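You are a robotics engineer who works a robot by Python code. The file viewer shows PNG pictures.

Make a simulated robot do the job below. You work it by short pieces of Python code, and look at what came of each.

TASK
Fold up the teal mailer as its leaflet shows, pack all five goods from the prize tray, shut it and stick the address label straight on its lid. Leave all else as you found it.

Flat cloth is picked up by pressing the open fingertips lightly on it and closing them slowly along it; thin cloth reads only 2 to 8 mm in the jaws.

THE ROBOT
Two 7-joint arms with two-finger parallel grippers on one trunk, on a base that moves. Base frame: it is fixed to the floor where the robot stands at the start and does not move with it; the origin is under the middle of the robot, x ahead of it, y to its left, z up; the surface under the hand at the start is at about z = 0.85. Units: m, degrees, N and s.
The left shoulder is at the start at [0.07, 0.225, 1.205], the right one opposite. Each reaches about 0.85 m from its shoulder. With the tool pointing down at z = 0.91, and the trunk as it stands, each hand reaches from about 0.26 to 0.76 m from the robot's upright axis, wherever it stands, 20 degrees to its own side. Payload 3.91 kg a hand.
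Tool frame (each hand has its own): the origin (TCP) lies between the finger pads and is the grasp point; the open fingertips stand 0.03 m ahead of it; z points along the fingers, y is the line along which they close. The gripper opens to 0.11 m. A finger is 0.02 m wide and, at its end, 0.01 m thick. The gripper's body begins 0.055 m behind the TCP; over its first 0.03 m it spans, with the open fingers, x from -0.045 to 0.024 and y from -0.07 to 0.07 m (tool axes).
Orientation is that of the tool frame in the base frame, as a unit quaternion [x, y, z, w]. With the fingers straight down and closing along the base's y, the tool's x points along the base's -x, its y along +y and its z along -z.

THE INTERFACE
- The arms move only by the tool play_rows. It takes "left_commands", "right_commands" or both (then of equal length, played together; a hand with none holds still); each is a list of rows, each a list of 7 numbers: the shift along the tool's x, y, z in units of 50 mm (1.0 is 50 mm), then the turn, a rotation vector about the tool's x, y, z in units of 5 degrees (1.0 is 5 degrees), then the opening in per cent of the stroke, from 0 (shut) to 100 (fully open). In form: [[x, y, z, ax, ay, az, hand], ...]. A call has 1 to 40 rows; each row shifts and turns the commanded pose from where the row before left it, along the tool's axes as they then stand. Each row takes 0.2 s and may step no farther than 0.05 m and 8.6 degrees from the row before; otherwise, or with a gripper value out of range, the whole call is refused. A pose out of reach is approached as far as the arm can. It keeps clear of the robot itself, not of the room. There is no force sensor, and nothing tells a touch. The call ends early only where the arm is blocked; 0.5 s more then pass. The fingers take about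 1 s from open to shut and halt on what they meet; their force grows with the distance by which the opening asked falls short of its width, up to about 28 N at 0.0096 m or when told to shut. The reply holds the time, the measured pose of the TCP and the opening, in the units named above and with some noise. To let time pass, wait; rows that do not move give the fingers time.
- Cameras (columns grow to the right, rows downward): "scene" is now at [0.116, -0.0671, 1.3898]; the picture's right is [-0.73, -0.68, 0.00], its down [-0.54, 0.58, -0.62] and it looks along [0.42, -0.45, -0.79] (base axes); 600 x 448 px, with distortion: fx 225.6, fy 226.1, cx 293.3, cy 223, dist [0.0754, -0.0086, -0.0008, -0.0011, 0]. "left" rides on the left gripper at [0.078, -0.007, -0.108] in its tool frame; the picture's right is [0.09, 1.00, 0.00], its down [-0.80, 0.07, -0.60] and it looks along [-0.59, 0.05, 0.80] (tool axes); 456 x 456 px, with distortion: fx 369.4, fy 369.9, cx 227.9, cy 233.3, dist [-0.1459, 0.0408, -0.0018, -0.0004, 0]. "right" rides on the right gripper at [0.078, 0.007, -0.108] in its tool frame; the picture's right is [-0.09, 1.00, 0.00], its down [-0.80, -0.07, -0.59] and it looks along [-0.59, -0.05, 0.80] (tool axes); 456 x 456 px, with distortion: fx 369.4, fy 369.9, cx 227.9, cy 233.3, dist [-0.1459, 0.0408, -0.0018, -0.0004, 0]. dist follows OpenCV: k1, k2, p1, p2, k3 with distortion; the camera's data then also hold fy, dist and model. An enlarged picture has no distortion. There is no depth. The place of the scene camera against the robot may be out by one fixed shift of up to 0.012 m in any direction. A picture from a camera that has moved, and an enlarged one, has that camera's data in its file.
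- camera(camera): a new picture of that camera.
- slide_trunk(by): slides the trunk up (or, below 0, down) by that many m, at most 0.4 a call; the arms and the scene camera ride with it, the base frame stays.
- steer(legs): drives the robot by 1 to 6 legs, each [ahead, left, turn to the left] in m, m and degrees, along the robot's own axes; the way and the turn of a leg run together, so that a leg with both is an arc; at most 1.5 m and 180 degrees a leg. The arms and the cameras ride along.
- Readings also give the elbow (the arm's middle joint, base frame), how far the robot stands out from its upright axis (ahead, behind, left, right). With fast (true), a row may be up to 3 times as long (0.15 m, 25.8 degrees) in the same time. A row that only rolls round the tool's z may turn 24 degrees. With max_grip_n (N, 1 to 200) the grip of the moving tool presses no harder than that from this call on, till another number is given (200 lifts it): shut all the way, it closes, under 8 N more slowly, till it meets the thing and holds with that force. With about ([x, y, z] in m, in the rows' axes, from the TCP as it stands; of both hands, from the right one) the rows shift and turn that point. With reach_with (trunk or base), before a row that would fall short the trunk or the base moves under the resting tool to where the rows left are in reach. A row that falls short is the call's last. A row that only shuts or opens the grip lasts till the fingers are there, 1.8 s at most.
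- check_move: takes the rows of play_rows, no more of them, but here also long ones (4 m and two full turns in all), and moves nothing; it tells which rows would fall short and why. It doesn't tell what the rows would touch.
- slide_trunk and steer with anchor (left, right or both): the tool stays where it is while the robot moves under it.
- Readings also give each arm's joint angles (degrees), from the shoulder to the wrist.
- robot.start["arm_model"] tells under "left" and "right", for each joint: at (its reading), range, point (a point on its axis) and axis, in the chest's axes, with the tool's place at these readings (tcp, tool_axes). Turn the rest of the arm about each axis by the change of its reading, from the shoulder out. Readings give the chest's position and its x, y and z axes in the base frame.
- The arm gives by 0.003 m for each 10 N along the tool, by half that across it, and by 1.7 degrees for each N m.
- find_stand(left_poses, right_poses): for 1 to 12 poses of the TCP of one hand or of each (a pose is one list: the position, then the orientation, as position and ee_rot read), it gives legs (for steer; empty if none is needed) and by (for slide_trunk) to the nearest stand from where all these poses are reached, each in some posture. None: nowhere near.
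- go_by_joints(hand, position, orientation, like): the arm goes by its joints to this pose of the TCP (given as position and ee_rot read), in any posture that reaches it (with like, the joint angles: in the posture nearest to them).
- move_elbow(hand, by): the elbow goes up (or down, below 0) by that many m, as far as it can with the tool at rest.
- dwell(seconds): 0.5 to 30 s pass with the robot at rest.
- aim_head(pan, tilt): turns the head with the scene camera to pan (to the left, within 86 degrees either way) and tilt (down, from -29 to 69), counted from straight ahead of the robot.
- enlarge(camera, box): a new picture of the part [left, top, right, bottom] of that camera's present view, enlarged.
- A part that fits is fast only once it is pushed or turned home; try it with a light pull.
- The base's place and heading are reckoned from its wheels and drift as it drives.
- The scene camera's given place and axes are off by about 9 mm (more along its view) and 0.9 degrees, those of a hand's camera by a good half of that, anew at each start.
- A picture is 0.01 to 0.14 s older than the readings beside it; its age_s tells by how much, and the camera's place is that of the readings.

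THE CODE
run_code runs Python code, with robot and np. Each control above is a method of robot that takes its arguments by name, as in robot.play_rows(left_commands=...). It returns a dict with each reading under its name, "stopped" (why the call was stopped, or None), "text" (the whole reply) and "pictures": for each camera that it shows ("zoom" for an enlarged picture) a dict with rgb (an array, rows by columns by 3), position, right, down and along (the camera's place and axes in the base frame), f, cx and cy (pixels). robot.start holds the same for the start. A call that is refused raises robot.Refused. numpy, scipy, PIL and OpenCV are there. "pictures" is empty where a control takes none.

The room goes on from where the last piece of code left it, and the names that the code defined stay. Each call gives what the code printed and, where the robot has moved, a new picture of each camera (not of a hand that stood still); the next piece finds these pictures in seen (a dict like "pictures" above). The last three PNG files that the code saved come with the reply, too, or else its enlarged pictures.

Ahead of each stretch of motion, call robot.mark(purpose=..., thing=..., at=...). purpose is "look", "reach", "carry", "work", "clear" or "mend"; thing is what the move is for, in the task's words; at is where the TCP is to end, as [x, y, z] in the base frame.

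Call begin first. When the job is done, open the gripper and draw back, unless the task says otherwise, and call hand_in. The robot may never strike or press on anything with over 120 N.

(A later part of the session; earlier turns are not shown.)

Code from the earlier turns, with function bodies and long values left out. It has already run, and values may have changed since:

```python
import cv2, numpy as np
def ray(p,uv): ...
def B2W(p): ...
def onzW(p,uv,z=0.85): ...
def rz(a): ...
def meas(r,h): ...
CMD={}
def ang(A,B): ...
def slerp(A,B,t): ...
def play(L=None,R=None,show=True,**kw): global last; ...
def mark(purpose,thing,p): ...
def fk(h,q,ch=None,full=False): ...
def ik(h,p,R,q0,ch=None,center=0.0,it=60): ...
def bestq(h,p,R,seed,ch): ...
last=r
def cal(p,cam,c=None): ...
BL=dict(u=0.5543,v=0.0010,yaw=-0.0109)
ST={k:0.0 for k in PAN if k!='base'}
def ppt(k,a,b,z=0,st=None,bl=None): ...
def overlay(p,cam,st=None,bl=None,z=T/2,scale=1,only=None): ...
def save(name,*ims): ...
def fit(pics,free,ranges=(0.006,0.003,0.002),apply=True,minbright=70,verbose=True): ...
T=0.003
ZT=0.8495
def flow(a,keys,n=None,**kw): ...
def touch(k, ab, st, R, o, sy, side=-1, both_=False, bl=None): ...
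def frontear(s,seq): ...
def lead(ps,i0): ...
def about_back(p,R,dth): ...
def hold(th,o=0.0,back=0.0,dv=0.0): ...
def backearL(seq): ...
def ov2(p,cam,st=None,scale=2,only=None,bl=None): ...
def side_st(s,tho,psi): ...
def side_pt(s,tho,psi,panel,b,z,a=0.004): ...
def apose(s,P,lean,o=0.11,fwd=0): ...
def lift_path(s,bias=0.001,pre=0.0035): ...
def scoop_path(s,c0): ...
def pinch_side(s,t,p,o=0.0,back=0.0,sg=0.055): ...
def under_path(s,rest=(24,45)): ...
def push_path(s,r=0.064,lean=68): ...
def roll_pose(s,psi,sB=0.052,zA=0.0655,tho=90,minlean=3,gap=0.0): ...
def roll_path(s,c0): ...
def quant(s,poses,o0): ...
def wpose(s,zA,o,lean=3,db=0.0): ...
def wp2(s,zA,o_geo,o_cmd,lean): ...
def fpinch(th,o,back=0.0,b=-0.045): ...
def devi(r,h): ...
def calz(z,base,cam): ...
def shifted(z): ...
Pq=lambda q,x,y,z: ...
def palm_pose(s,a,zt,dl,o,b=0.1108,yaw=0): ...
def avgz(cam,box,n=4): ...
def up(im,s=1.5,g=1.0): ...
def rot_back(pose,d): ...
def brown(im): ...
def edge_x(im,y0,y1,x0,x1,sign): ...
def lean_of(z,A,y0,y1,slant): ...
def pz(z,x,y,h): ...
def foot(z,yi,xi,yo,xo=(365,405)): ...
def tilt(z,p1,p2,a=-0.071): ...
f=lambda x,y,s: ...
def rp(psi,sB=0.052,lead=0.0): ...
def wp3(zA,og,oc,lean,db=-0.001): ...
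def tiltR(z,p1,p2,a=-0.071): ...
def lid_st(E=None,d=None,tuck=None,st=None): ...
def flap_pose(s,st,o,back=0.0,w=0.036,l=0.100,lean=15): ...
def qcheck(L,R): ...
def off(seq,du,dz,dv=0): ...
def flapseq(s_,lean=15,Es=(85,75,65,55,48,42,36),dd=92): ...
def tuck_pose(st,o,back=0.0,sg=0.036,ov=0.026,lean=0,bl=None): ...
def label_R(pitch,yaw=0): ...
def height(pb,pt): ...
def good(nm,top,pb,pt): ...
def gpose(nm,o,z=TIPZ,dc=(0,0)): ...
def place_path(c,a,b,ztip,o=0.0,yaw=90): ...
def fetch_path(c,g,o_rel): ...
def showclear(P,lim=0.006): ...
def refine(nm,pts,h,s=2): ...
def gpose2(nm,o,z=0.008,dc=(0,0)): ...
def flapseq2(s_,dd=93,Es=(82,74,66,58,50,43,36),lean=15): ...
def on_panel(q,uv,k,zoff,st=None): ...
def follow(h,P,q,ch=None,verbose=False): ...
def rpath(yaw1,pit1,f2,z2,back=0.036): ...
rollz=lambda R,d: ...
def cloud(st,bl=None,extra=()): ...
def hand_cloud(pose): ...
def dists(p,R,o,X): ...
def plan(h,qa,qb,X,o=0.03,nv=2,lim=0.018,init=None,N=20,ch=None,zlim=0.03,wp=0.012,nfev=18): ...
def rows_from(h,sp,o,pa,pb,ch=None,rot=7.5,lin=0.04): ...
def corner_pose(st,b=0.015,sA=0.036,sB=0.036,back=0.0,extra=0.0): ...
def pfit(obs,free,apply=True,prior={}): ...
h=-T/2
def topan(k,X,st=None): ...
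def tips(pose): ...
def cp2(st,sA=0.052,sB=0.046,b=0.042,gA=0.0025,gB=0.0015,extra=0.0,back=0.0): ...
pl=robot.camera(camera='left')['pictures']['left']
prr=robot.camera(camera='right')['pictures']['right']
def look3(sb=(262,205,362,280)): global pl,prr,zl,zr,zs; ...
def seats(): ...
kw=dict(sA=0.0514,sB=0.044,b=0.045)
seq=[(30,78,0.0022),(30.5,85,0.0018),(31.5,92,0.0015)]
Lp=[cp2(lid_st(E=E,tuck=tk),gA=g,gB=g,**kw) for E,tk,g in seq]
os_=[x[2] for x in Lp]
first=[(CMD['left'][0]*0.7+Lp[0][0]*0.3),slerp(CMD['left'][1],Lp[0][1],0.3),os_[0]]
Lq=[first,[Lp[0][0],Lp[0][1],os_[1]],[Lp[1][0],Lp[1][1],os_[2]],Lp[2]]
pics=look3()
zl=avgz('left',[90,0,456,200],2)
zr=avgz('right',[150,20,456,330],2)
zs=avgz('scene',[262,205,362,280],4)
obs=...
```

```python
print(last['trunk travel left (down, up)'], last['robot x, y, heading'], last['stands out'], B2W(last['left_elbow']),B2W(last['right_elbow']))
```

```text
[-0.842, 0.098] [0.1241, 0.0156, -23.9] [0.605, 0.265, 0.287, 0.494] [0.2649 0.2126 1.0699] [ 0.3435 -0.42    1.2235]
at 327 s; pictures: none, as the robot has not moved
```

```python
BL.update(pitch=0,roll=0,dz=0.001)
ch=B2W(last['chest position']); qL=np.array(last['left_joint angles']); qR=np.array(last['right_joint angles'])
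kw=dict(sA=0.046,sB=0.036,b=0.044)
LP=[cp2(lid_st(E=E,tuck=tk),**kw) for E,tk in((24,73),(33,88),(34,104),(22,104))]
XL=np.vstack([hand_cloud([p[0],p[1],0.07]) for p in LP])
qLs=[]; q=qL
for p in LP: q=ik('left',p[0],p[1],q,ch,center=0.1,it=30)[0]; qLs.append(q)
def armpts(h_,q):
    P,T_,pts,ax=fk(h_,q,ch,True); return np.vstack([np.linspace(pts[3],pts[5],10),np.linspace(pts[5],P-T_[:,2]*0.11,5)])
AL=np.vstack([armpts('left',q) for q in qLs])
XB=np.vstack([cloud(lid_st(E=E,tuck=90)) for E in(24,36)])
hl=np.array([ppt('back',0.1505+0.0015,b,-T/2) for b in np.linspace(-0.11,0.11,221)])
def hookpose(bc,lam,lat,roll,o=0.0,over=0.014,gap=0.0):
    z=np.array([np.tan(np.radians(lam)),np.tan(np.radians(lat)),-1.]); z/=np.linalg.norm(z)
    x=np.array([1.,0,0]); x=x-z*(x@z); x/=np.linalg.norm(x); R=np.array([x,np.cross(z,x),z]).T; R=rz(np.degrees(BL['yaw']))@rollz(R,roll)
    n=rz(np.degrees(BL['yaw']))@np.array([np.cos(np.radians(lam)),0,np.sin(np.radians(lam))])
    c=ppt('back',0.1505+0.0015,bc,-T/2); p=c+R[:,2]*(over-0.03)+n*0.03
    for i in range(8): p=p-n*(dists(p,R,o,hl)[0][:4].min()-gap)
    return [p,R,o]
import itertools,time
t0=time.time(); out=[]
for bc,lam,lat,roll in itertools.product((-0.02,0.01),(10,20,30),(15,30,45),range(-180,180,30)):
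    P=hookpose(bc,lam,lat,roll)
    d,z=dists(*P,XB); dl=dists(*P,XL)[0].min()
    if d[4:].min()<0.008 or dl<0.015 or z.min()<0.02: continue
    best=None
    for seed in (qR,np.array([20,20,-40,60,20,-30,-60.]),np.array([20,20,-40,60,20,-30,90.])):
        q,m=bestq('right',P[0],P[1],seed,ch)
        if m>0:
            da=np.min(np.linalg.norm(armpts('right',q)[:,None]-AL[None],axis=2))
            out.append((bc,lam,lat,roll,round(m),round(d[4:].min(),3),round(dl,3),round(da,3),np.round(q).astype(int).tolist(),round(ang(P[1],CMD['right'][1]))))
print(time.time()-t0,len(out))
for o_ in sorted(out,key=lambda x:x[-1])[:50]: print(*o_)
```

```text
10.733997344970703 28
-0.02 10 30 -30 26 0.018 0.049 0.207 [75, 7, -102, 28, -47, 27, -85] 57
0.01 10 30 -30 23 0.018 0.026 0.181 [76, 2, -107, 25, -44, 29, -80] 57
-0.02 10 15 -30 16 0.019 0.031 0.164 [63, -2, -29, 18, -56, -46, -135] 71
0.01 10 15 -30 15 0.019 0.017 0.139 [63, -6, -23, 17, -49, -52, -142] 71
-0.02 10 15 -60 21 0.011 0.033 0.166 [80, -2, -116, 25, -51, 24, -108] 72
-0.02 10 15 -60 6 0.011 0.033 0.137 [46, -17, 8, 42, 17, -76, 112] 72
0.01 10 15 -60 15 0.012 0.016 0.138 [80, -8, -126, 21, -46, 31, -98] 72
-0.02 10 15 0 22 0.016 0.037 0.165 [78, -1, -107, 24, -55, 18, -54] 80
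-0.02 10 15 0 22 0.016 0.037 0.163 [59, -1, -21, 25, -54, -54, -109] 80
0.01 10 15 0 16 0.016 0.017 0.137 [79, -7, -121, 21, -49, 27, -43] 80
0.01 10 15 0 18 0.016 0.017 0.138 [59, -5, -19, 22, -48, -56, -114] 80
-0.02 10 15 30 21 0.012 0.051 0.164 [79, -2, -112, 23, -53, 22, -21] 97
-0.02 10 15 30 20 0.012 0.051 0.162 [56, -3, -14, 27, -49, -60, -88] 97
0.01 10 15 30 15 0.01 0.035 0.137 [79, -8, -125, 20, -47, 31, -10] 97
0.01 10 15 30 17 0.01 0.035 0.137 [57, -6, -13, 25, -43, -61, -92] 97
-0.02 10 15 -180 18 0.01 0.024 0.157 [51, -5, -6, 35, -42, -68, 53] 146
-0.02 10 15 -180 20 0.01 0.024 0.16 [54, -3, -12, 30, -49, -62, 62] 146
-0.02 10 15 120 19 0.011 0.033 0.159 [53, -4, -8, 32, -43, -66, -5] 165
-0.02 10 15 120 20 0.011 0.033 0.162 [55, -3, -12, 28, -48, -61, 1] 165
-0.02 10 30 120 25 0.011 0.048 0.207 [75, 6, -101, 27, -48, 27, 63] 165
-0.02 10 30 120 20 0.011 0.048 0.194 [53, -3, 8, 27, -48, -61, -12] 165
-0.02 10 30 120 25 0.011 0.048 0.207 [75, 6, -101, 27, -49, 27, 63] 165
0.01 10 15 120 16 0.012 0.016 0.136 [55, -7, -10, 28, -39, -64, -7] 165
0.01 10 15 120 16 0.012 0.016 0.137 [56, -7, -11, 26, -41, -63, -4] 165
-0.02 10 15 150 17 0.013 0.031 0.156 [50, -6, -4, 35, -37, -70, 17] 170
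-0.02 10 15 150 20 0.013 0.031 0.161 [55, -3, -12, 29, -48, -62, 31] 170
0.01 10 15 150 16 0.013 0.017 0.135 [54, -7, -9, 29, -38, -65, 22] 170
0.01 10 15 150 16 0.013 0.017 0.137 [56, -7, -12, 27, -41, -63, 26] 170
at 327 s; pictures: none, as the robot has not moved
```

```python
HK=hookpose(0.005,10,30,-25,over=0.016,gap=0.0)
print(HK[0],np.round(dists(*HK,XB)[0],3),np.round(dists(*HK,XL)[0].min(),3))
n=np.array([np.cos(np.radians(10)),0,np.sin(np.radians(10))])
c0=CMD['right']
k1=[np.array([0.66,-0.195,1.0]),slerp(c0[1],HK[1],0.35),0.0]
k2=[np.array([0.745,-0.12,0.995]),slerp(c0[1],HK[1],0.8),0.0]
k3=[HK[0]+n*0.014-HK[1][:,2]*0.02,HK[1],0.0]
k4=[HK[0]+n*0.007,HK[1],0.0]
Rp=flow(c0,[k1,k2,k3,k4])
X=cloud(ST); XLn=hand_cloud(list(meas(last,'left')))
for P in Rp: print(np.round(P[0],3),np.round(dists(*P,X)[0].min(),3),np.round(dists(*P,XLn)[0].min(),3))
print(follow('right',Rp,qR)); print(qcheck(None,Rp))
```

```text
[ 0.758  -0.0377  0.9447] [0.006 0.008 0.002 0.008 0.028 0.015 0.044 0.138 0.111] 0.03
[ 0.601 -0.193  0.992] 0.029 0.137
[ 0.621 -0.194  0.996] 0.031 0.141
[ 0.644 -0.195  0.999] 0.033 0.145
[ 0.668 -0.194  1.   ] 0.036 0.15
[ 0.693 -0.182  0.999] 0.032 0.152
[ 0.718 -0.158  0.998] 0.027 0.136
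[ 0.738 -0.132  0.996] 0.031 0.107
[ 0.752 -0.105  0.992] 0.032 0.085
[ 0.764 -0.073  0.98 ] 0.027 0.068
[ 0.768 -0.049  0.966] 0.019 0.057
[ 0.765 -0.038  0.946] 0.009 0.049
(array([27, 28, 32, 38, 44, 44, 39, 35, 29, 23, 21]), array([  76.3846,    0.4124, -113.9015,   22.6329,  -39.8672,   34.864 ,  -69.844 ]))
every row is in reach
at 327 s; pictures: scene
```

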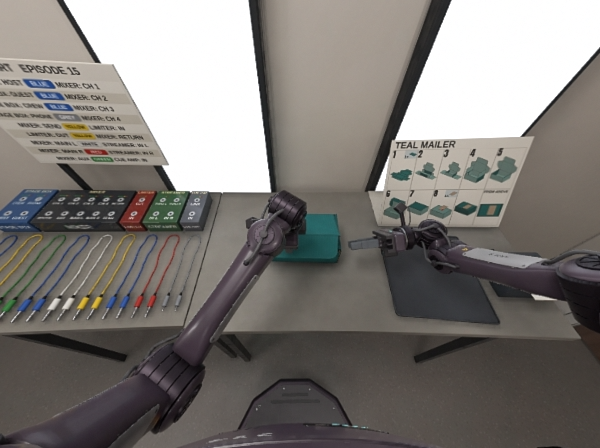

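```python
ps=robot.camera(camera='scene')['pictures']['scene']; q=cal(ps,'scene')
zz=avgz('scene',[360,120,550,240],2); save('c1.png',up(zz['rgb'],1.6))
```

```text
at 327 s; pictures: c1.png
```

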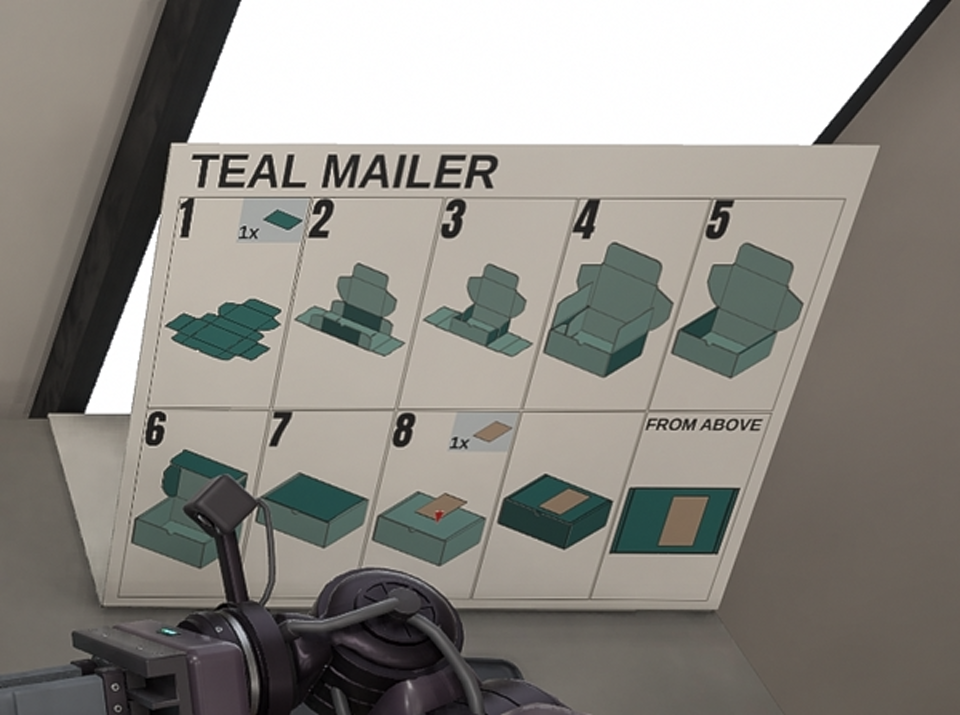

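```python
q=cal(zz,'scene'); s=1.6
px=lambda x,y:((x+0.5)/s-0.5,(y+0.5)/s-0.5)
bl_=onzW(q,px(102,606)).ravel(); br_=onzW(q,px(718,609)).ravel(); bk=onzW(q,px(49,414)).ravel(); print(bl_,br_,bk)
o_=B2W(q['position']); d_=B2W(q['position']+ray(q,px(171,143))[0])-o_
tl=o_+d_*(bl_[1]-o_[1])/d_[1]; print(tl)
XF=np.array([bl_+(br_-bl_)*a+(tl-bl_)*b for a in np.linspace(0,1,30) for b in np.linspace(0,1,30)])
print([round(dists(*P,XF)[0].min(),3) for P in Rp])
```

```text
[ 0.748  -0.3188  0.85  ] [ 0.7398 -0.7413  0.85  ] [ 0.9376 -0.3228  0.85  ]
[ 0.8939 -0.3188  1.1139]
[np.float64(0.129), np.float64(0.12), np.float64(0.11), np.float64(0.098), np.float64(0.089), np.float64(0.088), np.float64(0.1), np.float64(0.121), np.float64(0.148), np.float64(0.171), np.float64(0.179)]
at 327 s; pictures: none, as the robot has not moved
```

```python
mark('mend','teal mailer back edge',Rp[-1][0])
r=play(R=Rp)
zs=avgz('scene',[262,190,362,265],3); prr=robot.camera(camera='right')['pictures']['right']
save('c1.png',overlay(prr,'right',scale=1.5),up(zs['rgb'],1.4,1.3))
m=list(meas(last,'right')); print(np.round(dists(*m,hl)[0][:4],4))
```

```text
left p [0.608  0.0145 0.9959] d_mm [-1.3 -0.3 -0.4] drot [ 0.2 -0.1  0.1] open 0.0708 q [19.2, 0.0, -33.6, 94.5, 0.4, -94.7, -57.2]
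right p [ 0.7648 -0.0364  0.9462] d_mm [-0.   1.3  0.3] drot [-0.1  0.1 -0.1] open 0.0000 q [82.3, 4.3, -130.5, 35.6, -22.1, 37.0, -49.0]
t 330.8 stopped None chest [ 0.0818 -0.0018  1.3494]
[0.0102 0.0111 0.0068 0.0111]
at 331 s; pictures: scene, right, c1.png
```

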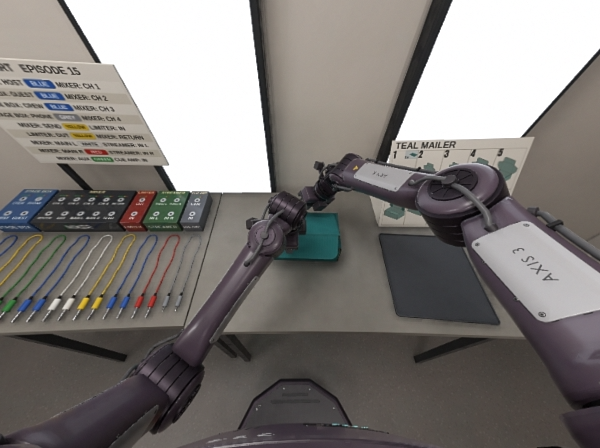

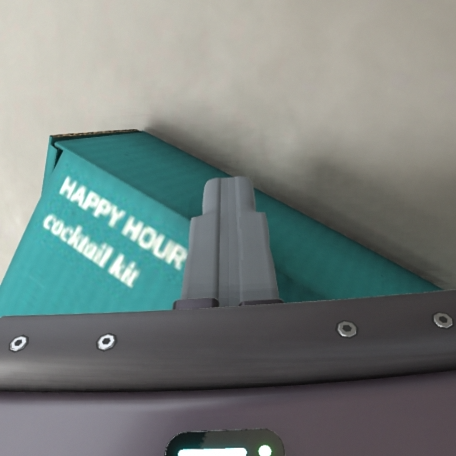

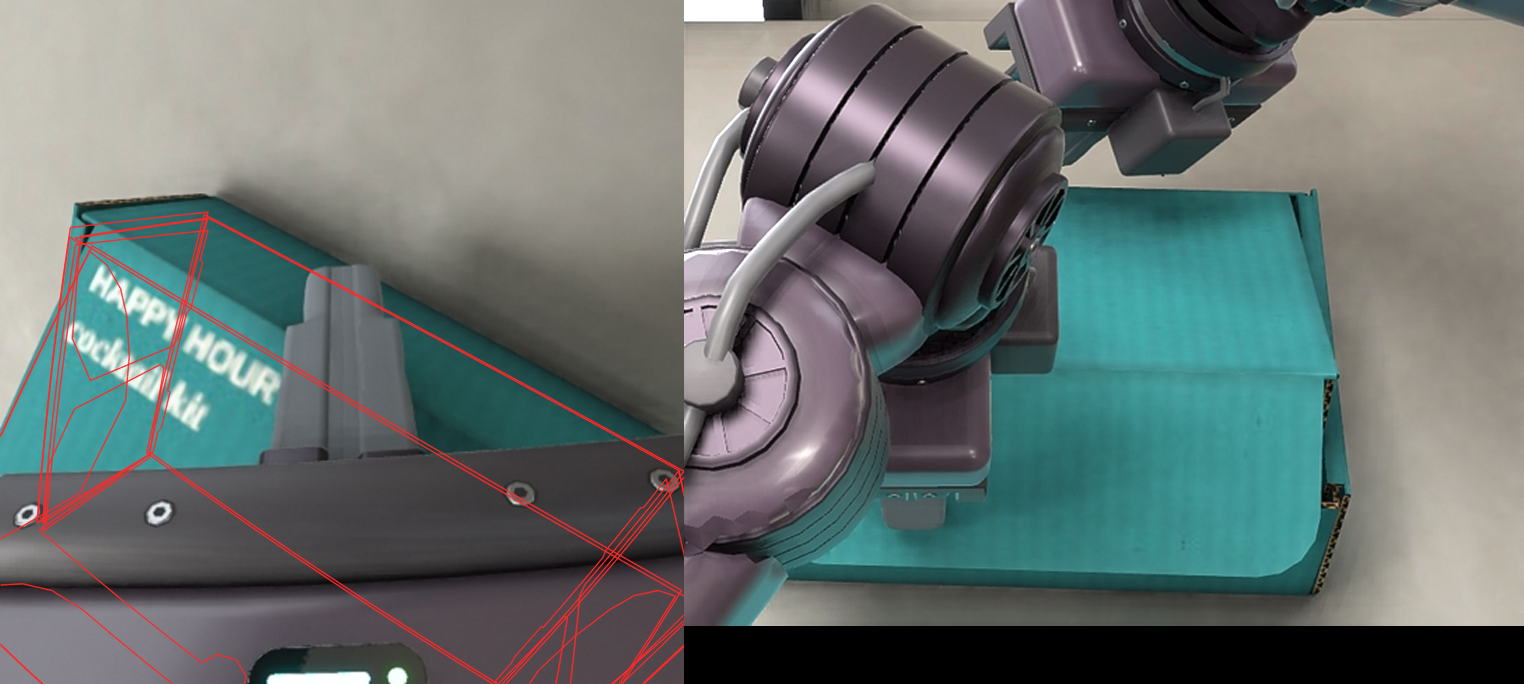

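```python
zl=avgz('left',[90,0,456,200],2); zr=avgz('right',[0,100,356,330],2); zs=avgz('scene',[262,205,362,280],4)
save('c1.png',up(zl['rgb'],2.4)[:750]); save('c2.png',up(zr['rgb'],2.4,1.5)[150:950]); save('c3.png',up(zs['rgb'],1.6,1.4))
```

```text
at 331 s; pictures: c1.png, c2.png, c3.png
```

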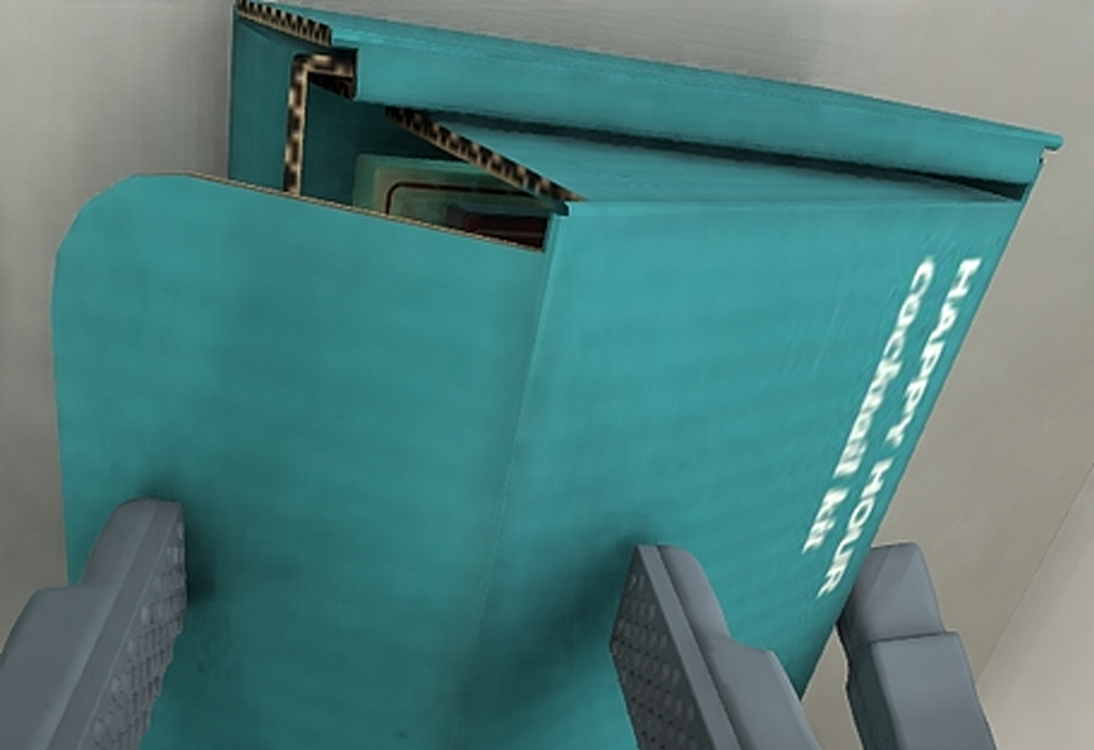

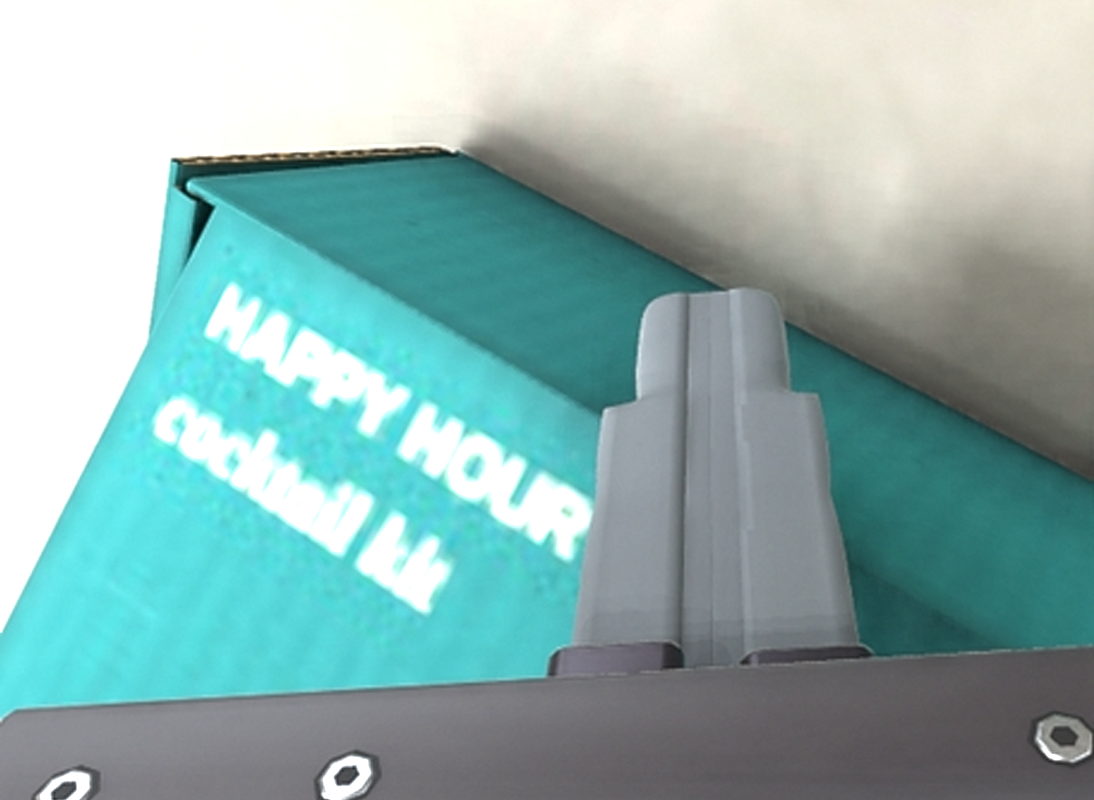

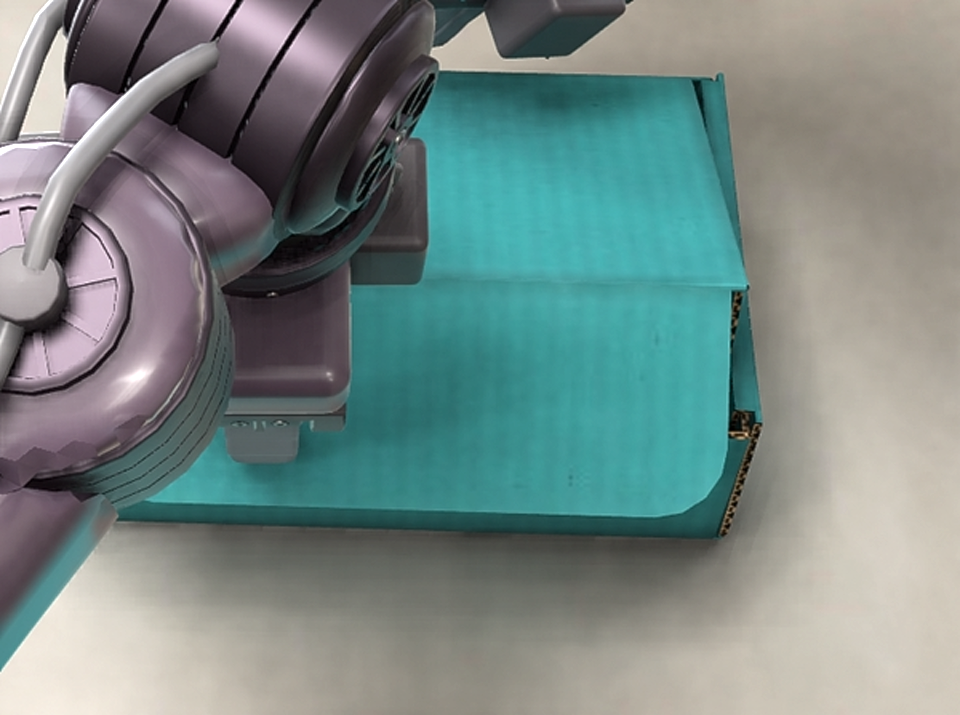

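```python
obs=[('left',zl,2.4,[('lid',0.2935,0.1042,h,563,215),('lid',0.1505,0.1042,h,1021,199),('tuck',0.2935,0.0993,h,543,253),('soL',0.075,0.193,0,1061,141),('front',-0.1517,0.1122,0,299,58),('tuck',0.343,0.0993,h,192,176),('tuck',0.3657,0.077,h,51,300)]),
('right',zr,2.4,[('soL',0.075,0.193,0,176,161+150),('lid',0.1505,0.1042,h,216,206+150),('base',0.075,0.115,0,455,152+150)]),
('scene',zs,1.6,[('base',-0.075,-0.115,0,722,537),('lid',0.2935,-0.1042,h,747,287),('lid',0.1505,-0.1042,h,692,80),('soR',0.075,-0.193,0,720,74),('soR',-0.075,-0.193,0,759,423),('tuck',0.3657,-0.077,h,655,516)])]
pfit(obs,['u','v','yaw','dz','lid','tuck']); seats()
hl=np.array([ppt('back',0.1505+0.0015,b,-T/2) for b in np.linspace(-0.11,0.11,221)])
m=list(meas(last,'right')); print(np.round(dists(*m,hl)[0][:4],4))
print('crease',ppt('lid',0.2935,0.044)-[0,0,ZT])
save('c1.png',overlay(zl,'left',scale=1.5),overlay(zr,'right',scale=1.5))
```

```text
left lid 0.2935 0.1042 [ 0.1 -0.6]
left lid 0.1505 0.1042 [0.1 1.1]
left tuck 0.2935 0.0993 [ 0.  -0.2]
left soL 0.075 0.193 [-1.5  0.9]
left front -0.1517 0.1122 [-0.6  0.2]
left tuck 0.343 0.0993 [-0.5 -0.4]
left tuck 0.3657 0.077 [0.5 1.2]
right soL 0.075 0.193 [-0.5  0.6]
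right lid 0.1505 0.1042 [-0.1 -0.7]
right base 0.075 0.115 [ 0.6 -0.2]
scene base -0.075 -0.115 [-0.   0.6]
scene lid 0.2935 -0.1042 [-0.  -0.7]
scene lid 0.1505 -0.1042 [-0.6 -1.5]
scene soR 0.075 -0.193 [-0.3 -0.2]
scene soR -0.075 -0.193 [-0.4 -0.1]
scene tuck 0.3657 -0.077 [-0.8  0.8]
{'u': (0.6812, 0.0005), 'v': (-0.0339, 0.0003), 'yaw': (-0.0458, 0.0032), 'dz': (0.0006, 0.0007), 'lid': (66.9195, 0.3614), 'tuck': (61.6899, 1.4673)}
A [ 0.0476  0.0441 -0.0026] B [-0.0269  0.047  -0.0052] E 22.4 tip-wall [-0.0359  0.0016  0.0077]
[ 0.003   0.0063 -0.0004  0.0082]
crease [0.6237 0.0128 0.1335]
at 331 s; pictures: c1.png
```

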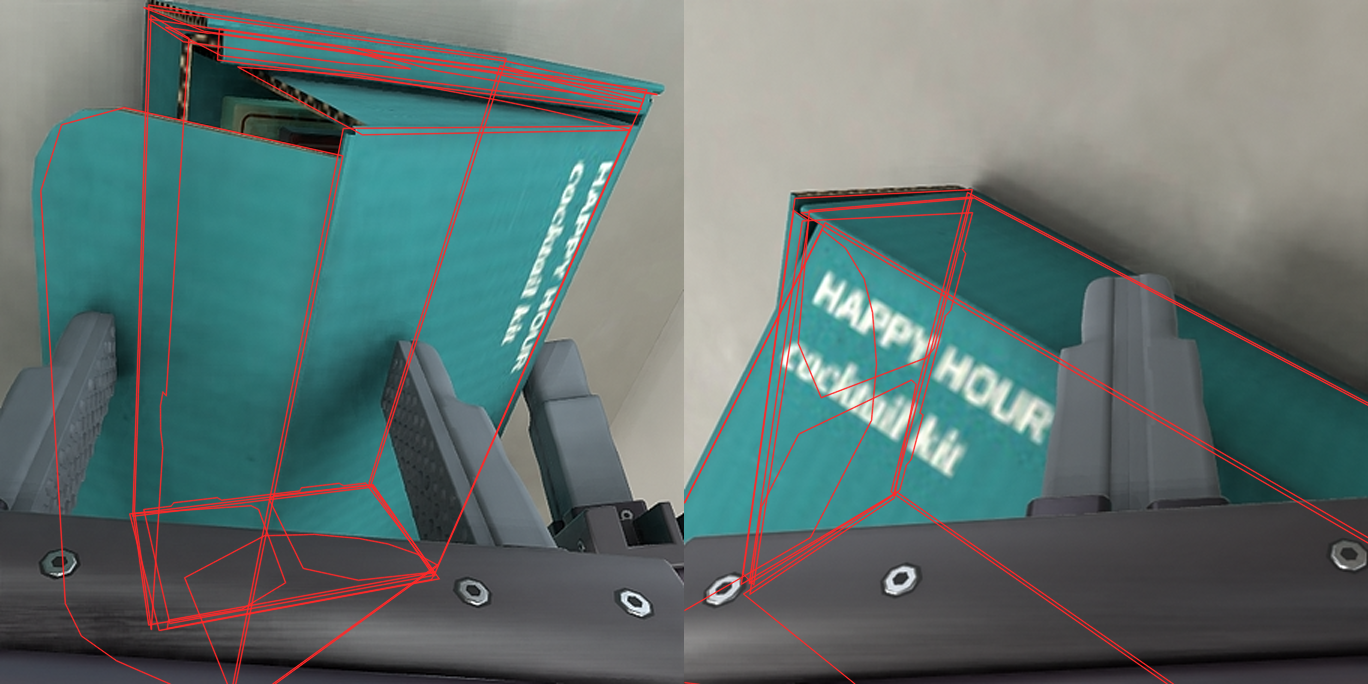

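```python
from scipy.optimize import brentq
BL['dz']=0.0006
OFFL=np.array([-0.0013,-0.0003,0.0])
def cp3(st,sA=0.0476,b=0.044,gA=0.0026,gB=0.006,o=None):
    o=o or CMD['left'][2]
    sB=brentq(lambda s:cp2(st,sA=sA,sB=s,b=b,gA=gA,gB=gB)[2]-o,0.012,0.1)
    P=cp2(st,sA=sA,sB=sB,b=b,gA=gA,gB=gB); P[2]=o; return P
seq=[(23,67),(24.5,73),(26.5,79),(28.5,84),(30,87)]
Lp=[cp3(lid_st(E=E,tuck=tk)) for E,tk in seq]
XR=hand_cloud(m)
for (E,tk),P in zip(seq,Lp):
    s_=lid_st(E=E,tuck=tk); print(E,tk,np.round(P[0],4),'lean',round(np.degrees(np.arcsin(P[1][0,2])),1),'tip',np.round(ppt('tuck',0.3657,0,st=s_)-ppt('front',-0.1517,0),4),round(dists(*P,XR)[0].min(),3),np.round(dists(*m,cloud(s_))[0][4:].min(),3))
print(CMD['left'][0], qcheck(Lp,None))
mark('work','teal mailer tuck',Lp[-1][0])
r=play(L=Lp)
zl=avgz('left',[90,0,456,200],2); zr=avgz('right',[0,100,356,330],2); zs=avgz('scene',[262,205,362,280],4)
save('c1.png',up(zl['rgb'],2.4)[:750]); save('c2.png',up(zr['rgb'],2.4,1.2)[150:950]); save('c3.png',up(zs['rgb'],1.6,1.4))
```

```text
23 67 [0.6103 0.0137 0.9953] lean 21.6 tip [-0.0313  0.0014  0.0048] 0.046 0.023
24.5 73 [0.6136 0.0136 0.9962] lean 22.5 tip [-0.0257  0.0012  0.0043] 0.043 0.022
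26.5 79 [0.6182 0.0134 0.9984] lean 22.5 tip [-0.0197  0.0009  0.0056] 0.039 0.021
28.5 84 [0.6229 0.0132 1.0009] lean 21.7 tip [-0.0144  0.0007  0.0078] 0.034 0.02
30 87 [0.6264 0.013  1.003 ] lean 20.7 tip [-0.011   0.0005  0.01  ] 0.031 0.019
[0.6093 0.0148 0.9963] every row is in reach
left p [0.6247 0.0136 1.0011] d_mm [-1.8  0.6 -1.9] drot [ 0.1  0.3 -0.4] open 0.0712 q [20.7, -1.1, -31.8, 92.5, -1.5, -92.6, -59.7]
right p [ 0.767  -0.0377  0.9452] d_mm [ 2.1 -0.1 -0.7] drot [-0.2  0.1 -0.1] open 0.0000 q [82.2, 4.2, -130.5, 35.3, -22.1, 37.1, -49.1]
t 332.2 stopped None chest [ 0.0817 -0.0018  1.3495]
at 332 s; pictures: scene, left, c1.png, c2.png, c3.png
```

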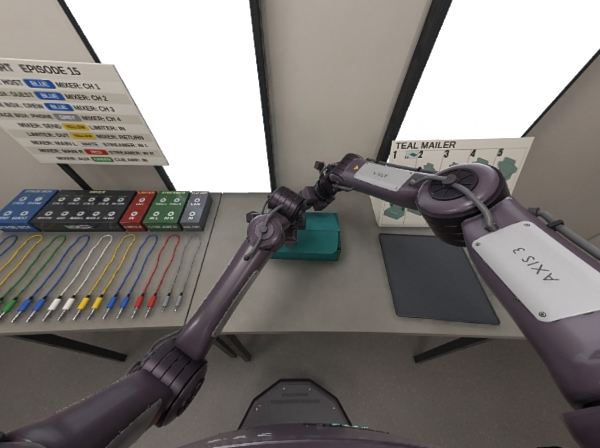

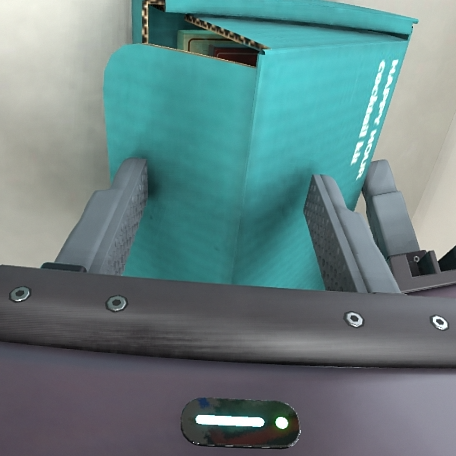

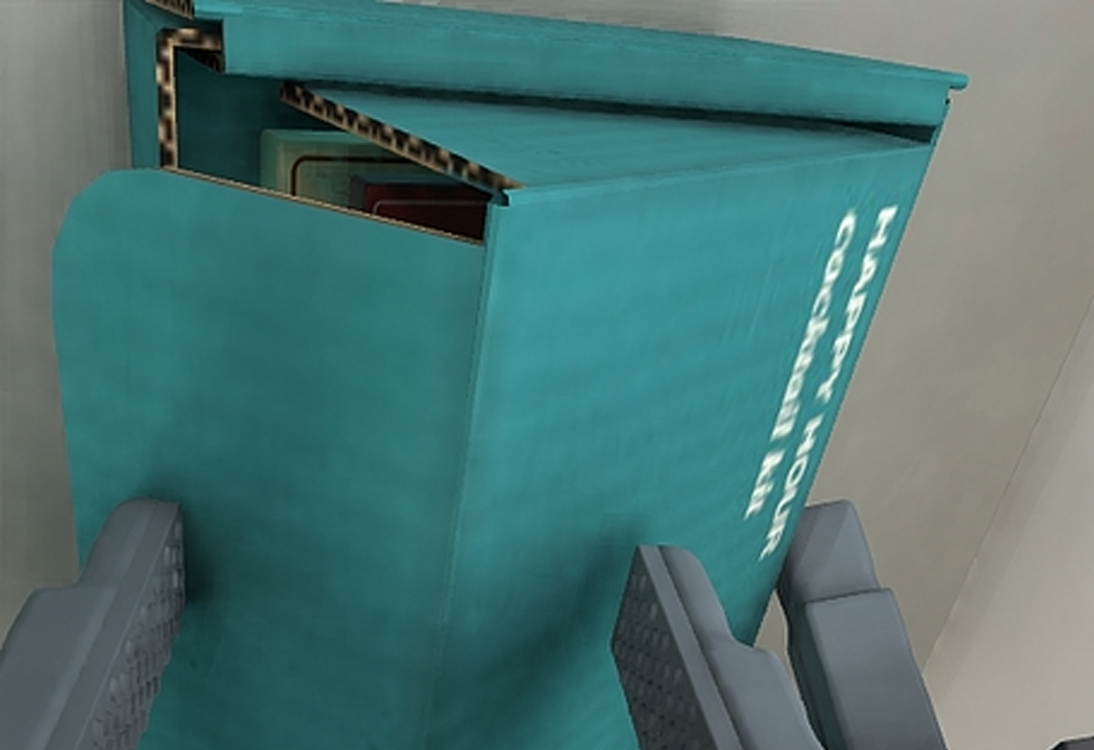

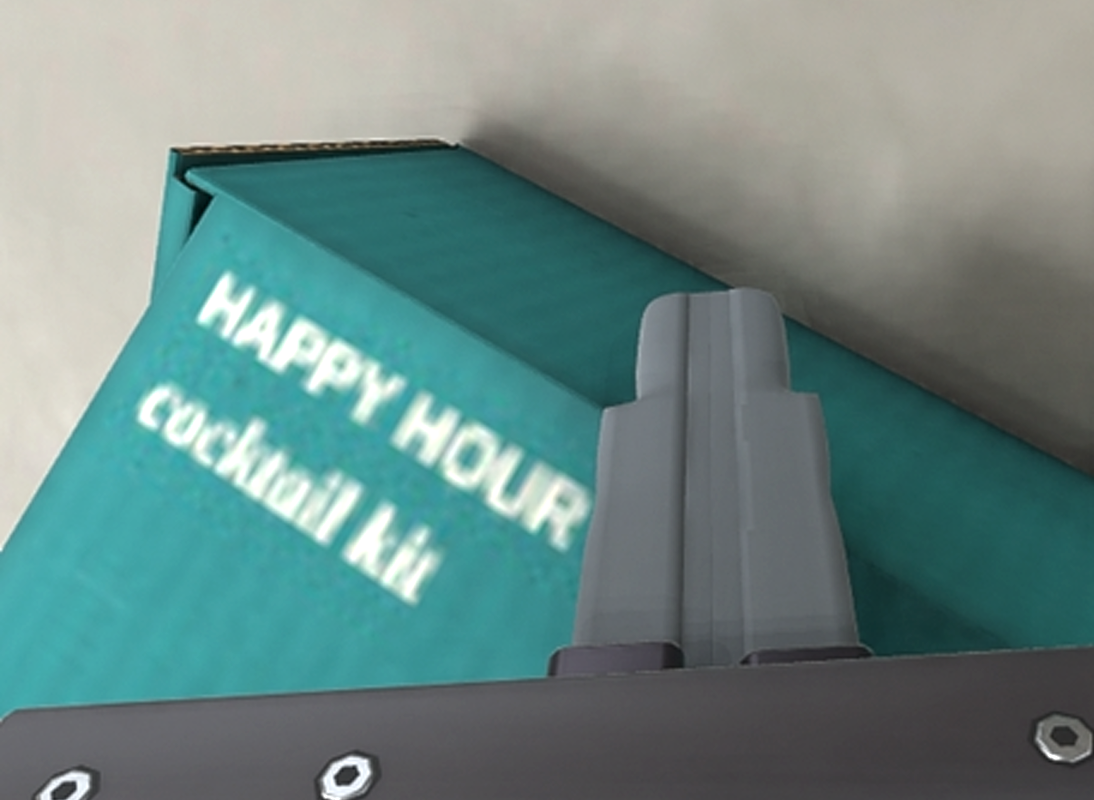

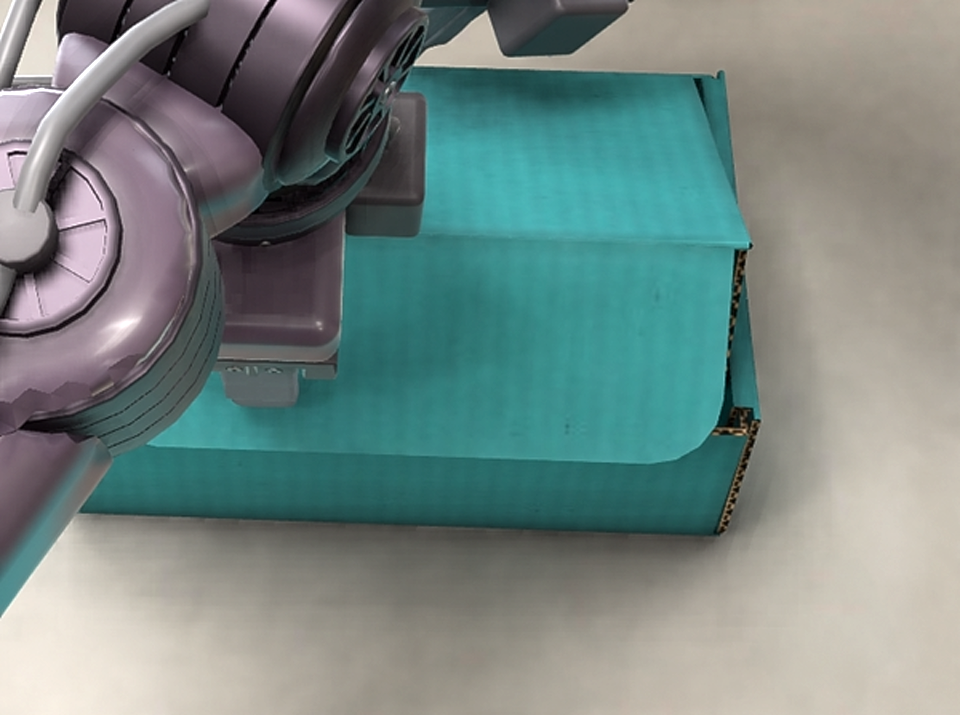

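```python
obs=[('left',zl,2.4,[('lid',0.2935,0.1042,h,504,206),('lid',0.1505,0.1042,h,931,143),('tuck',0.2935,0.0993,h,482,245),('soL',0.075,0.193,0,967,81),('front',-0.1517,0.1122,0,166,33),('tuck',0.343,0.0993,h,159,169),('tuck',0.3657,0.077,h,50,280)]),
('right',zr,2.4,[('soL',0.075,0.193,0,175,151+150),('lid',0.1505,0.1042,h,215,195+150),('base',0.075,0.115,0,455,144+150)]),
('scene',zs,1.6,[('base',-0.075,-0.115,0,720,535),('lid',0.2935,-0.1042,h,750,245),('lid',0.1505,-0.1042,h,694,79),('soR',0.075,-0.193,0,721,71),('soR',-0.075,-0.193,0,757,421),('tuck',0.3657,-0.077,h,648,464)])]
ST.update(lid=60,tuck=84)
pfit(obs,['u','v','yaw','dz','lid','tuck']); seats()
```

```text
left lid 0.2935 0.1042 [ 0.1 -1.2]
left lid 0.1505 0.1042 [0.9 1. ]
left tuck 0.2935 0.0993 [ 0.  -0.4]
left soL 0.075 0.193 [-0.6  0.9]
left front -0.1517 0.1122 [-0.6 -0.1]
left tuck 0.343 0.0993 [-0.3 -0.6]
left tuck 0.3657 0.077 [0.6 3.2]
right soL 0.075 0.193 [-0.1  1.1]
right lid 0.1505 0.1042 [ 0.3 -0.2]
right base 0.075 0.115 [0.9 0.5]
scene base -0.075 -0.115 [0.  0.2]
scene lid 0.2935 -0.1042 [-0.  -0.4]
scene lid 0.1505 -0.1042 [-0.9 -2.1]
scene soR 0.075 -0.193 [-0.2  0.1]
scene soR -0.075 -0.193 [-0.4 -0.5]
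scene tuck 0.3657 -0.077 [-0.4  0.5]
{'u': (0.6833, 0.0005), 'v': (-0.0342, 0.0003), 'yaw': (-0.0527, 0.0033), 'dz': (0.0001, 0.0007), 'lid': (61.5851, 0.3383), 'tuck': (80.1871, 1.1033)}
A [ 0.0453  0.0447 -0.0015] B [-0.0368  0.0446 -0.0074] E 27.7 tip-wall [-0.0184  0.001   0.0083]
at 332 s; pictures: none, as the robot has not moved
```

```python
kw=dict(sA=0.0453,b=0.0447,gA=0.0015,gB=0.007)
cur=cp3(ST,**kw); off=CMD['left'][0]-cur[0]; print(off, ang(cur[1],CMD['left'][1]))
seq=[(29.5,85),(31.5,91),(33,96),(34,101),(34,104)]
Lp=[]
for i,(E,tk) in enumerate(seq):
    s_=lid_st(E=E,tuck=tk); P=cp3(s_,**kw); P[0]=P[0]+off+np.array([0.0015,0,0])*(i+1)/5; Lp.append(P)
    print(E,tk,np.round(P[0],4),'lean',round(np.degrees(np.arcsin(P[1][0,2])),1),'tip',np.round(ppt('tuck',0.3657,0,st=s_)-ppt('front',-0.1517,0),4),round(dists(*P,XR)[0].min(),3),np.round(dists(*m,cloud(s_))[0][4:].min(),3))
print(qcheck(Lp,None))
mark('work','teal mailer tuck',Lp[-1][0])
r=play(L=Lp)
zl=avgz('left',[90,0,456,200],2); zr=avgz('right',[0,100,356,330],2); zs=avgz('scene',[262,205,362,280],4)
save('c1.png',up(zl['rgb'],2.4)[:750]); save('c2.png',up(zr['rgb'],2.4,1.2)[150:950]); save('c3.png',up(zs['rgb'],1.6,1.4))
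```

```text
[ 0.0006 -0.001   0.002 ] 0.5953074566683165
29.5 85 [0.6313 0.0128 1.005 ] lean 19.4 tip [-0.0131  0.0007  0.0099] 0.026 0.019
31.5 91 [0.6377 0.0124 1.0069] lean 18.0 tip [-0.0064  0.0003  0.0115] 0.02 0.018
33 96 [0.6433 0.0122 1.0079] lean 16.5 tip [-0.0005  0.      0.0126] 0.015 0.017
34 101 [0.6487 0.0119 1.0078] lean 15.1 tip [ 0.0054 -0.0003  0.0125] 0.011 0.016
34 104 [0.6514 0.0118 1.0066] lean 14.7 tip [ 0.0089 -0.0005  0.0112] 0.01 0.016
every row is in reach
left p [0.6498 0.0122 1.0064] d_mm [-1.7  0.4 -0.2] drot [ 0.2  0.2 -0.1] open 0.0711 q [26.3, -6.8, -26.2, 83.1, -3.0, -96.2, -63.3]
right p [ 0.7671 -0.0378  0.9452] d_mm [ 2.2 -0.1 -0.7] drot [-0.2  0.  -0.2] open 0.0000 q [82.2, 4.3, -130.5, 35.4, -22.1, 37.0, -49.1]
t 333.5 stopped None chest [ 0.0818 -0.0019  1.3494]
at 333 s; pictures: scene, left, c1.png, c2.png, c3.png
```

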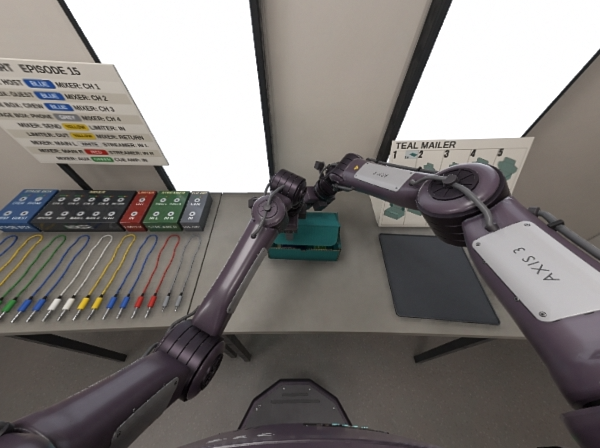

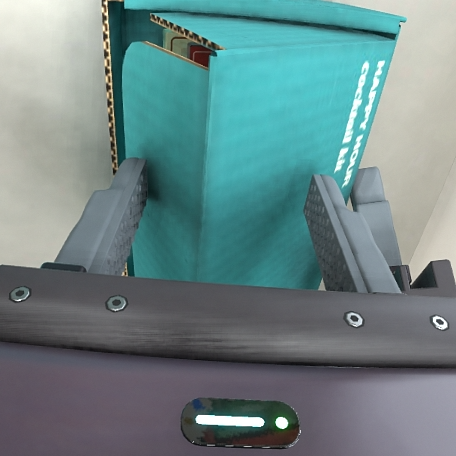

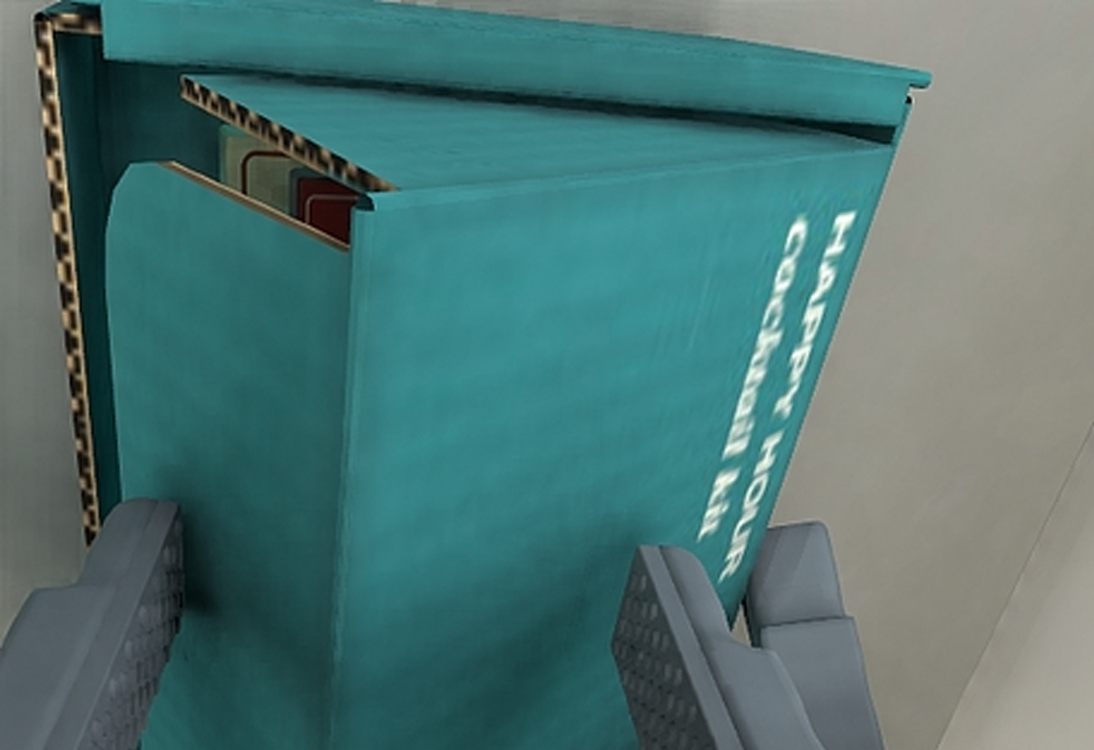

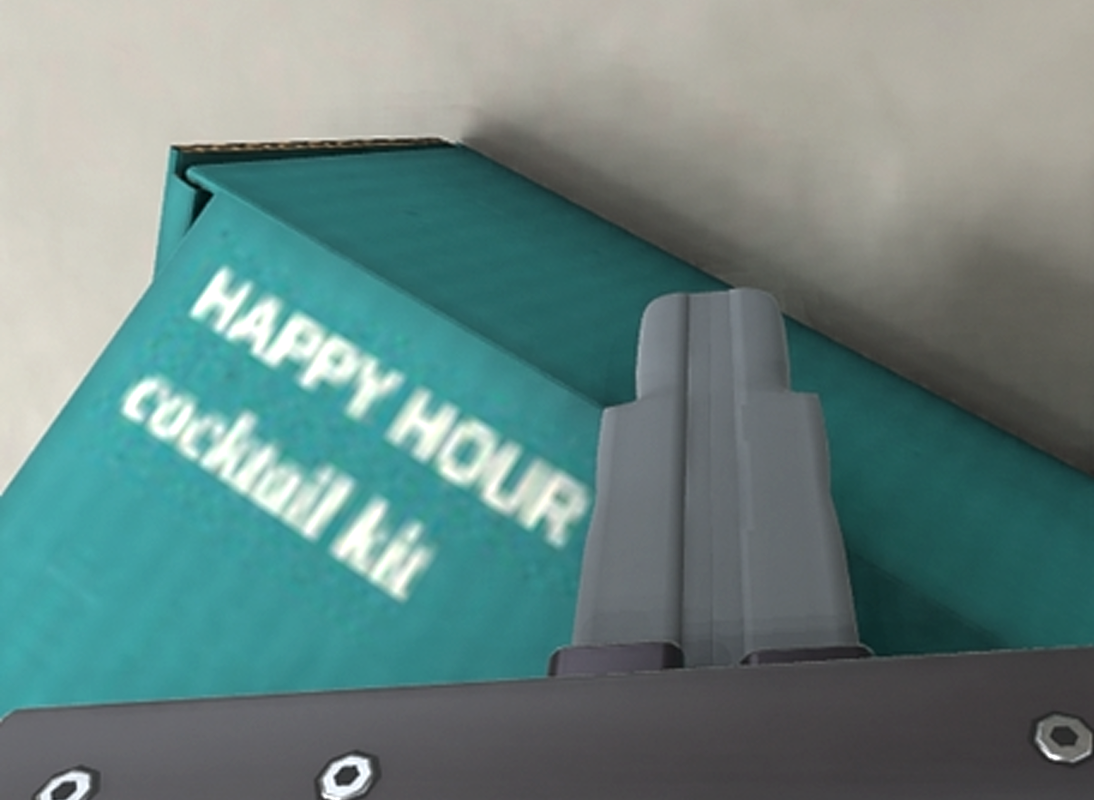

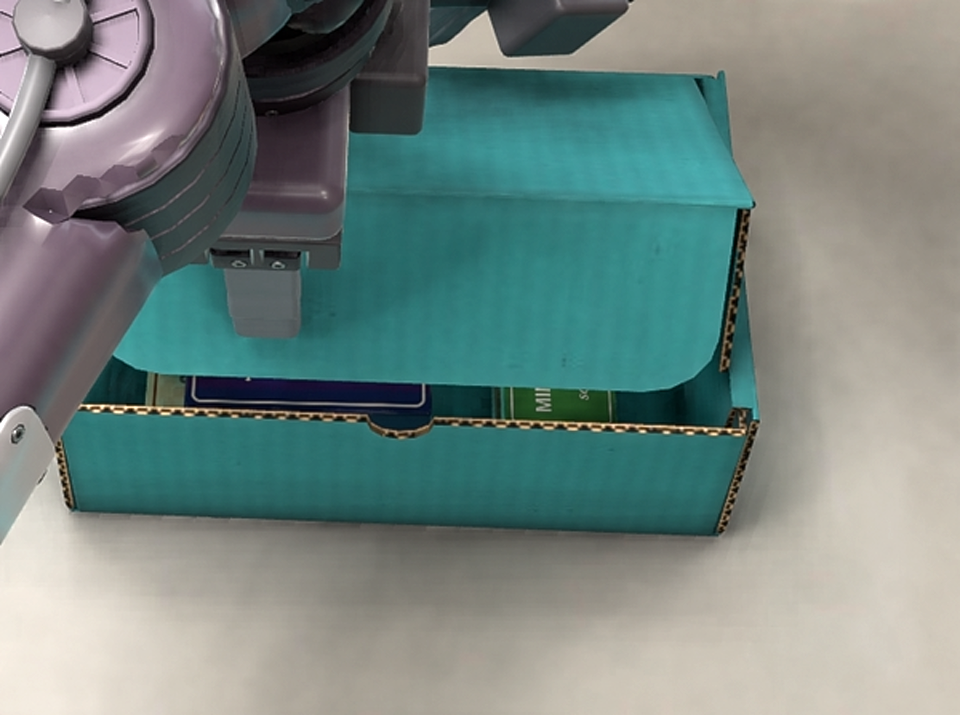

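```python
obs=[('left',zl,2.4,[('lid',0.2935,0.1042,h,367,210),('lid',0.1505,0.1042,h,893,144),('tuck',0.2935,0.0993,h,348,251),('soL',0.075,0.193,0,931,80),('front',-0.1517,0.1122,0,44,20),('tuck',0.343,0.0993,h,160,162),('tuck',0.3657,0.077,h,106,270)]),
('right',zr,2.4,[('soL',0.075,0.193,0,175,150+150),('lid',0.1505,0.1042,h,215,194+150),('base',0.075,0.115,0,455,143+150)]),
('scene',zs,1.6,[('base',-0.075,-0.115,0,720,535),('base',-0.075,0.115,0,73,510),('lid',0.2935,-0.1042,h,753,205),('lid',0.1505,-0.1042,h,694,79),('soR',0.075,-0.193,0,721,71),('soR',-0.075,-0.193,0,757,421),('tuck',0.3657,-0.077,h,642,391),('front',-0.1517,-0.011,0,433,421),('front',-0.1517,0.011,0,368,418)])]
ST.update(lid=56,tuck=103)
pfit(obs,['u','v','yaw','dz','lid','tuck','front']); seats()
```

```text
left lid 0.2935 0.1042 [ 0.3 -0.4]
left lid 0.1505 0.1042 [0.4 1.5]
left tuck 0.2935 0.0993 [-0.4  0.5]
left soL 0.075 0.193 [-1.2  1.2]
left front -0.1517 0.1122 [-0.6  0.1]
left tuck 0.343 0.0993 [-0.3  0.2]
left tuck 0.3657 0.077 [0.7 3.3]
right soL 0.075 0.193 [-0.4  0.7]
right lid 0.1505 0.1042 [ 0.2 -0.6]
right base 0.075 0.115 [0.7 0.3]
scene base -0.075 -0.115 [-0.7  0.4]
scene base -0.075 0.115 [-0.4  0.3]
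scene lid 0.2935 -0.1042 [-0.4 -0.3]
scene lid 0.1505 -0.1042 [-1.2 -2. ]
scene soR 0.075 -0.193 [-0.5  0.2]
scene soR -0.075 -0.193 [-1.1 -0.3]
scene tuck 0.3657 -0.077 [-0.8  0.9]
scene front -0.1517 -0.011 [ 0.4 -0.4]
scene front -0.1517 0.011 [-0.4 -0.2]
{'u': (0.6837, 0.0005), 'v': (-0.0337, 0.0003), 'yaw': (-0.056, 0.0035), 'dz': (0.0002, 0.0007), 'lid': (56.2662, 0.3535), 'tuck': (103.9297, 0.8794), 'front': (85.6044, 0.5954)}
A [ 0.0408  0.044  -0.0013] B [-0.0551  0.0441 -0.0106] E 33.0 tip-wall [ 0.0085 -0.0005  0.0088]
at 333 s; pictures: none, as the robot has not moved
```

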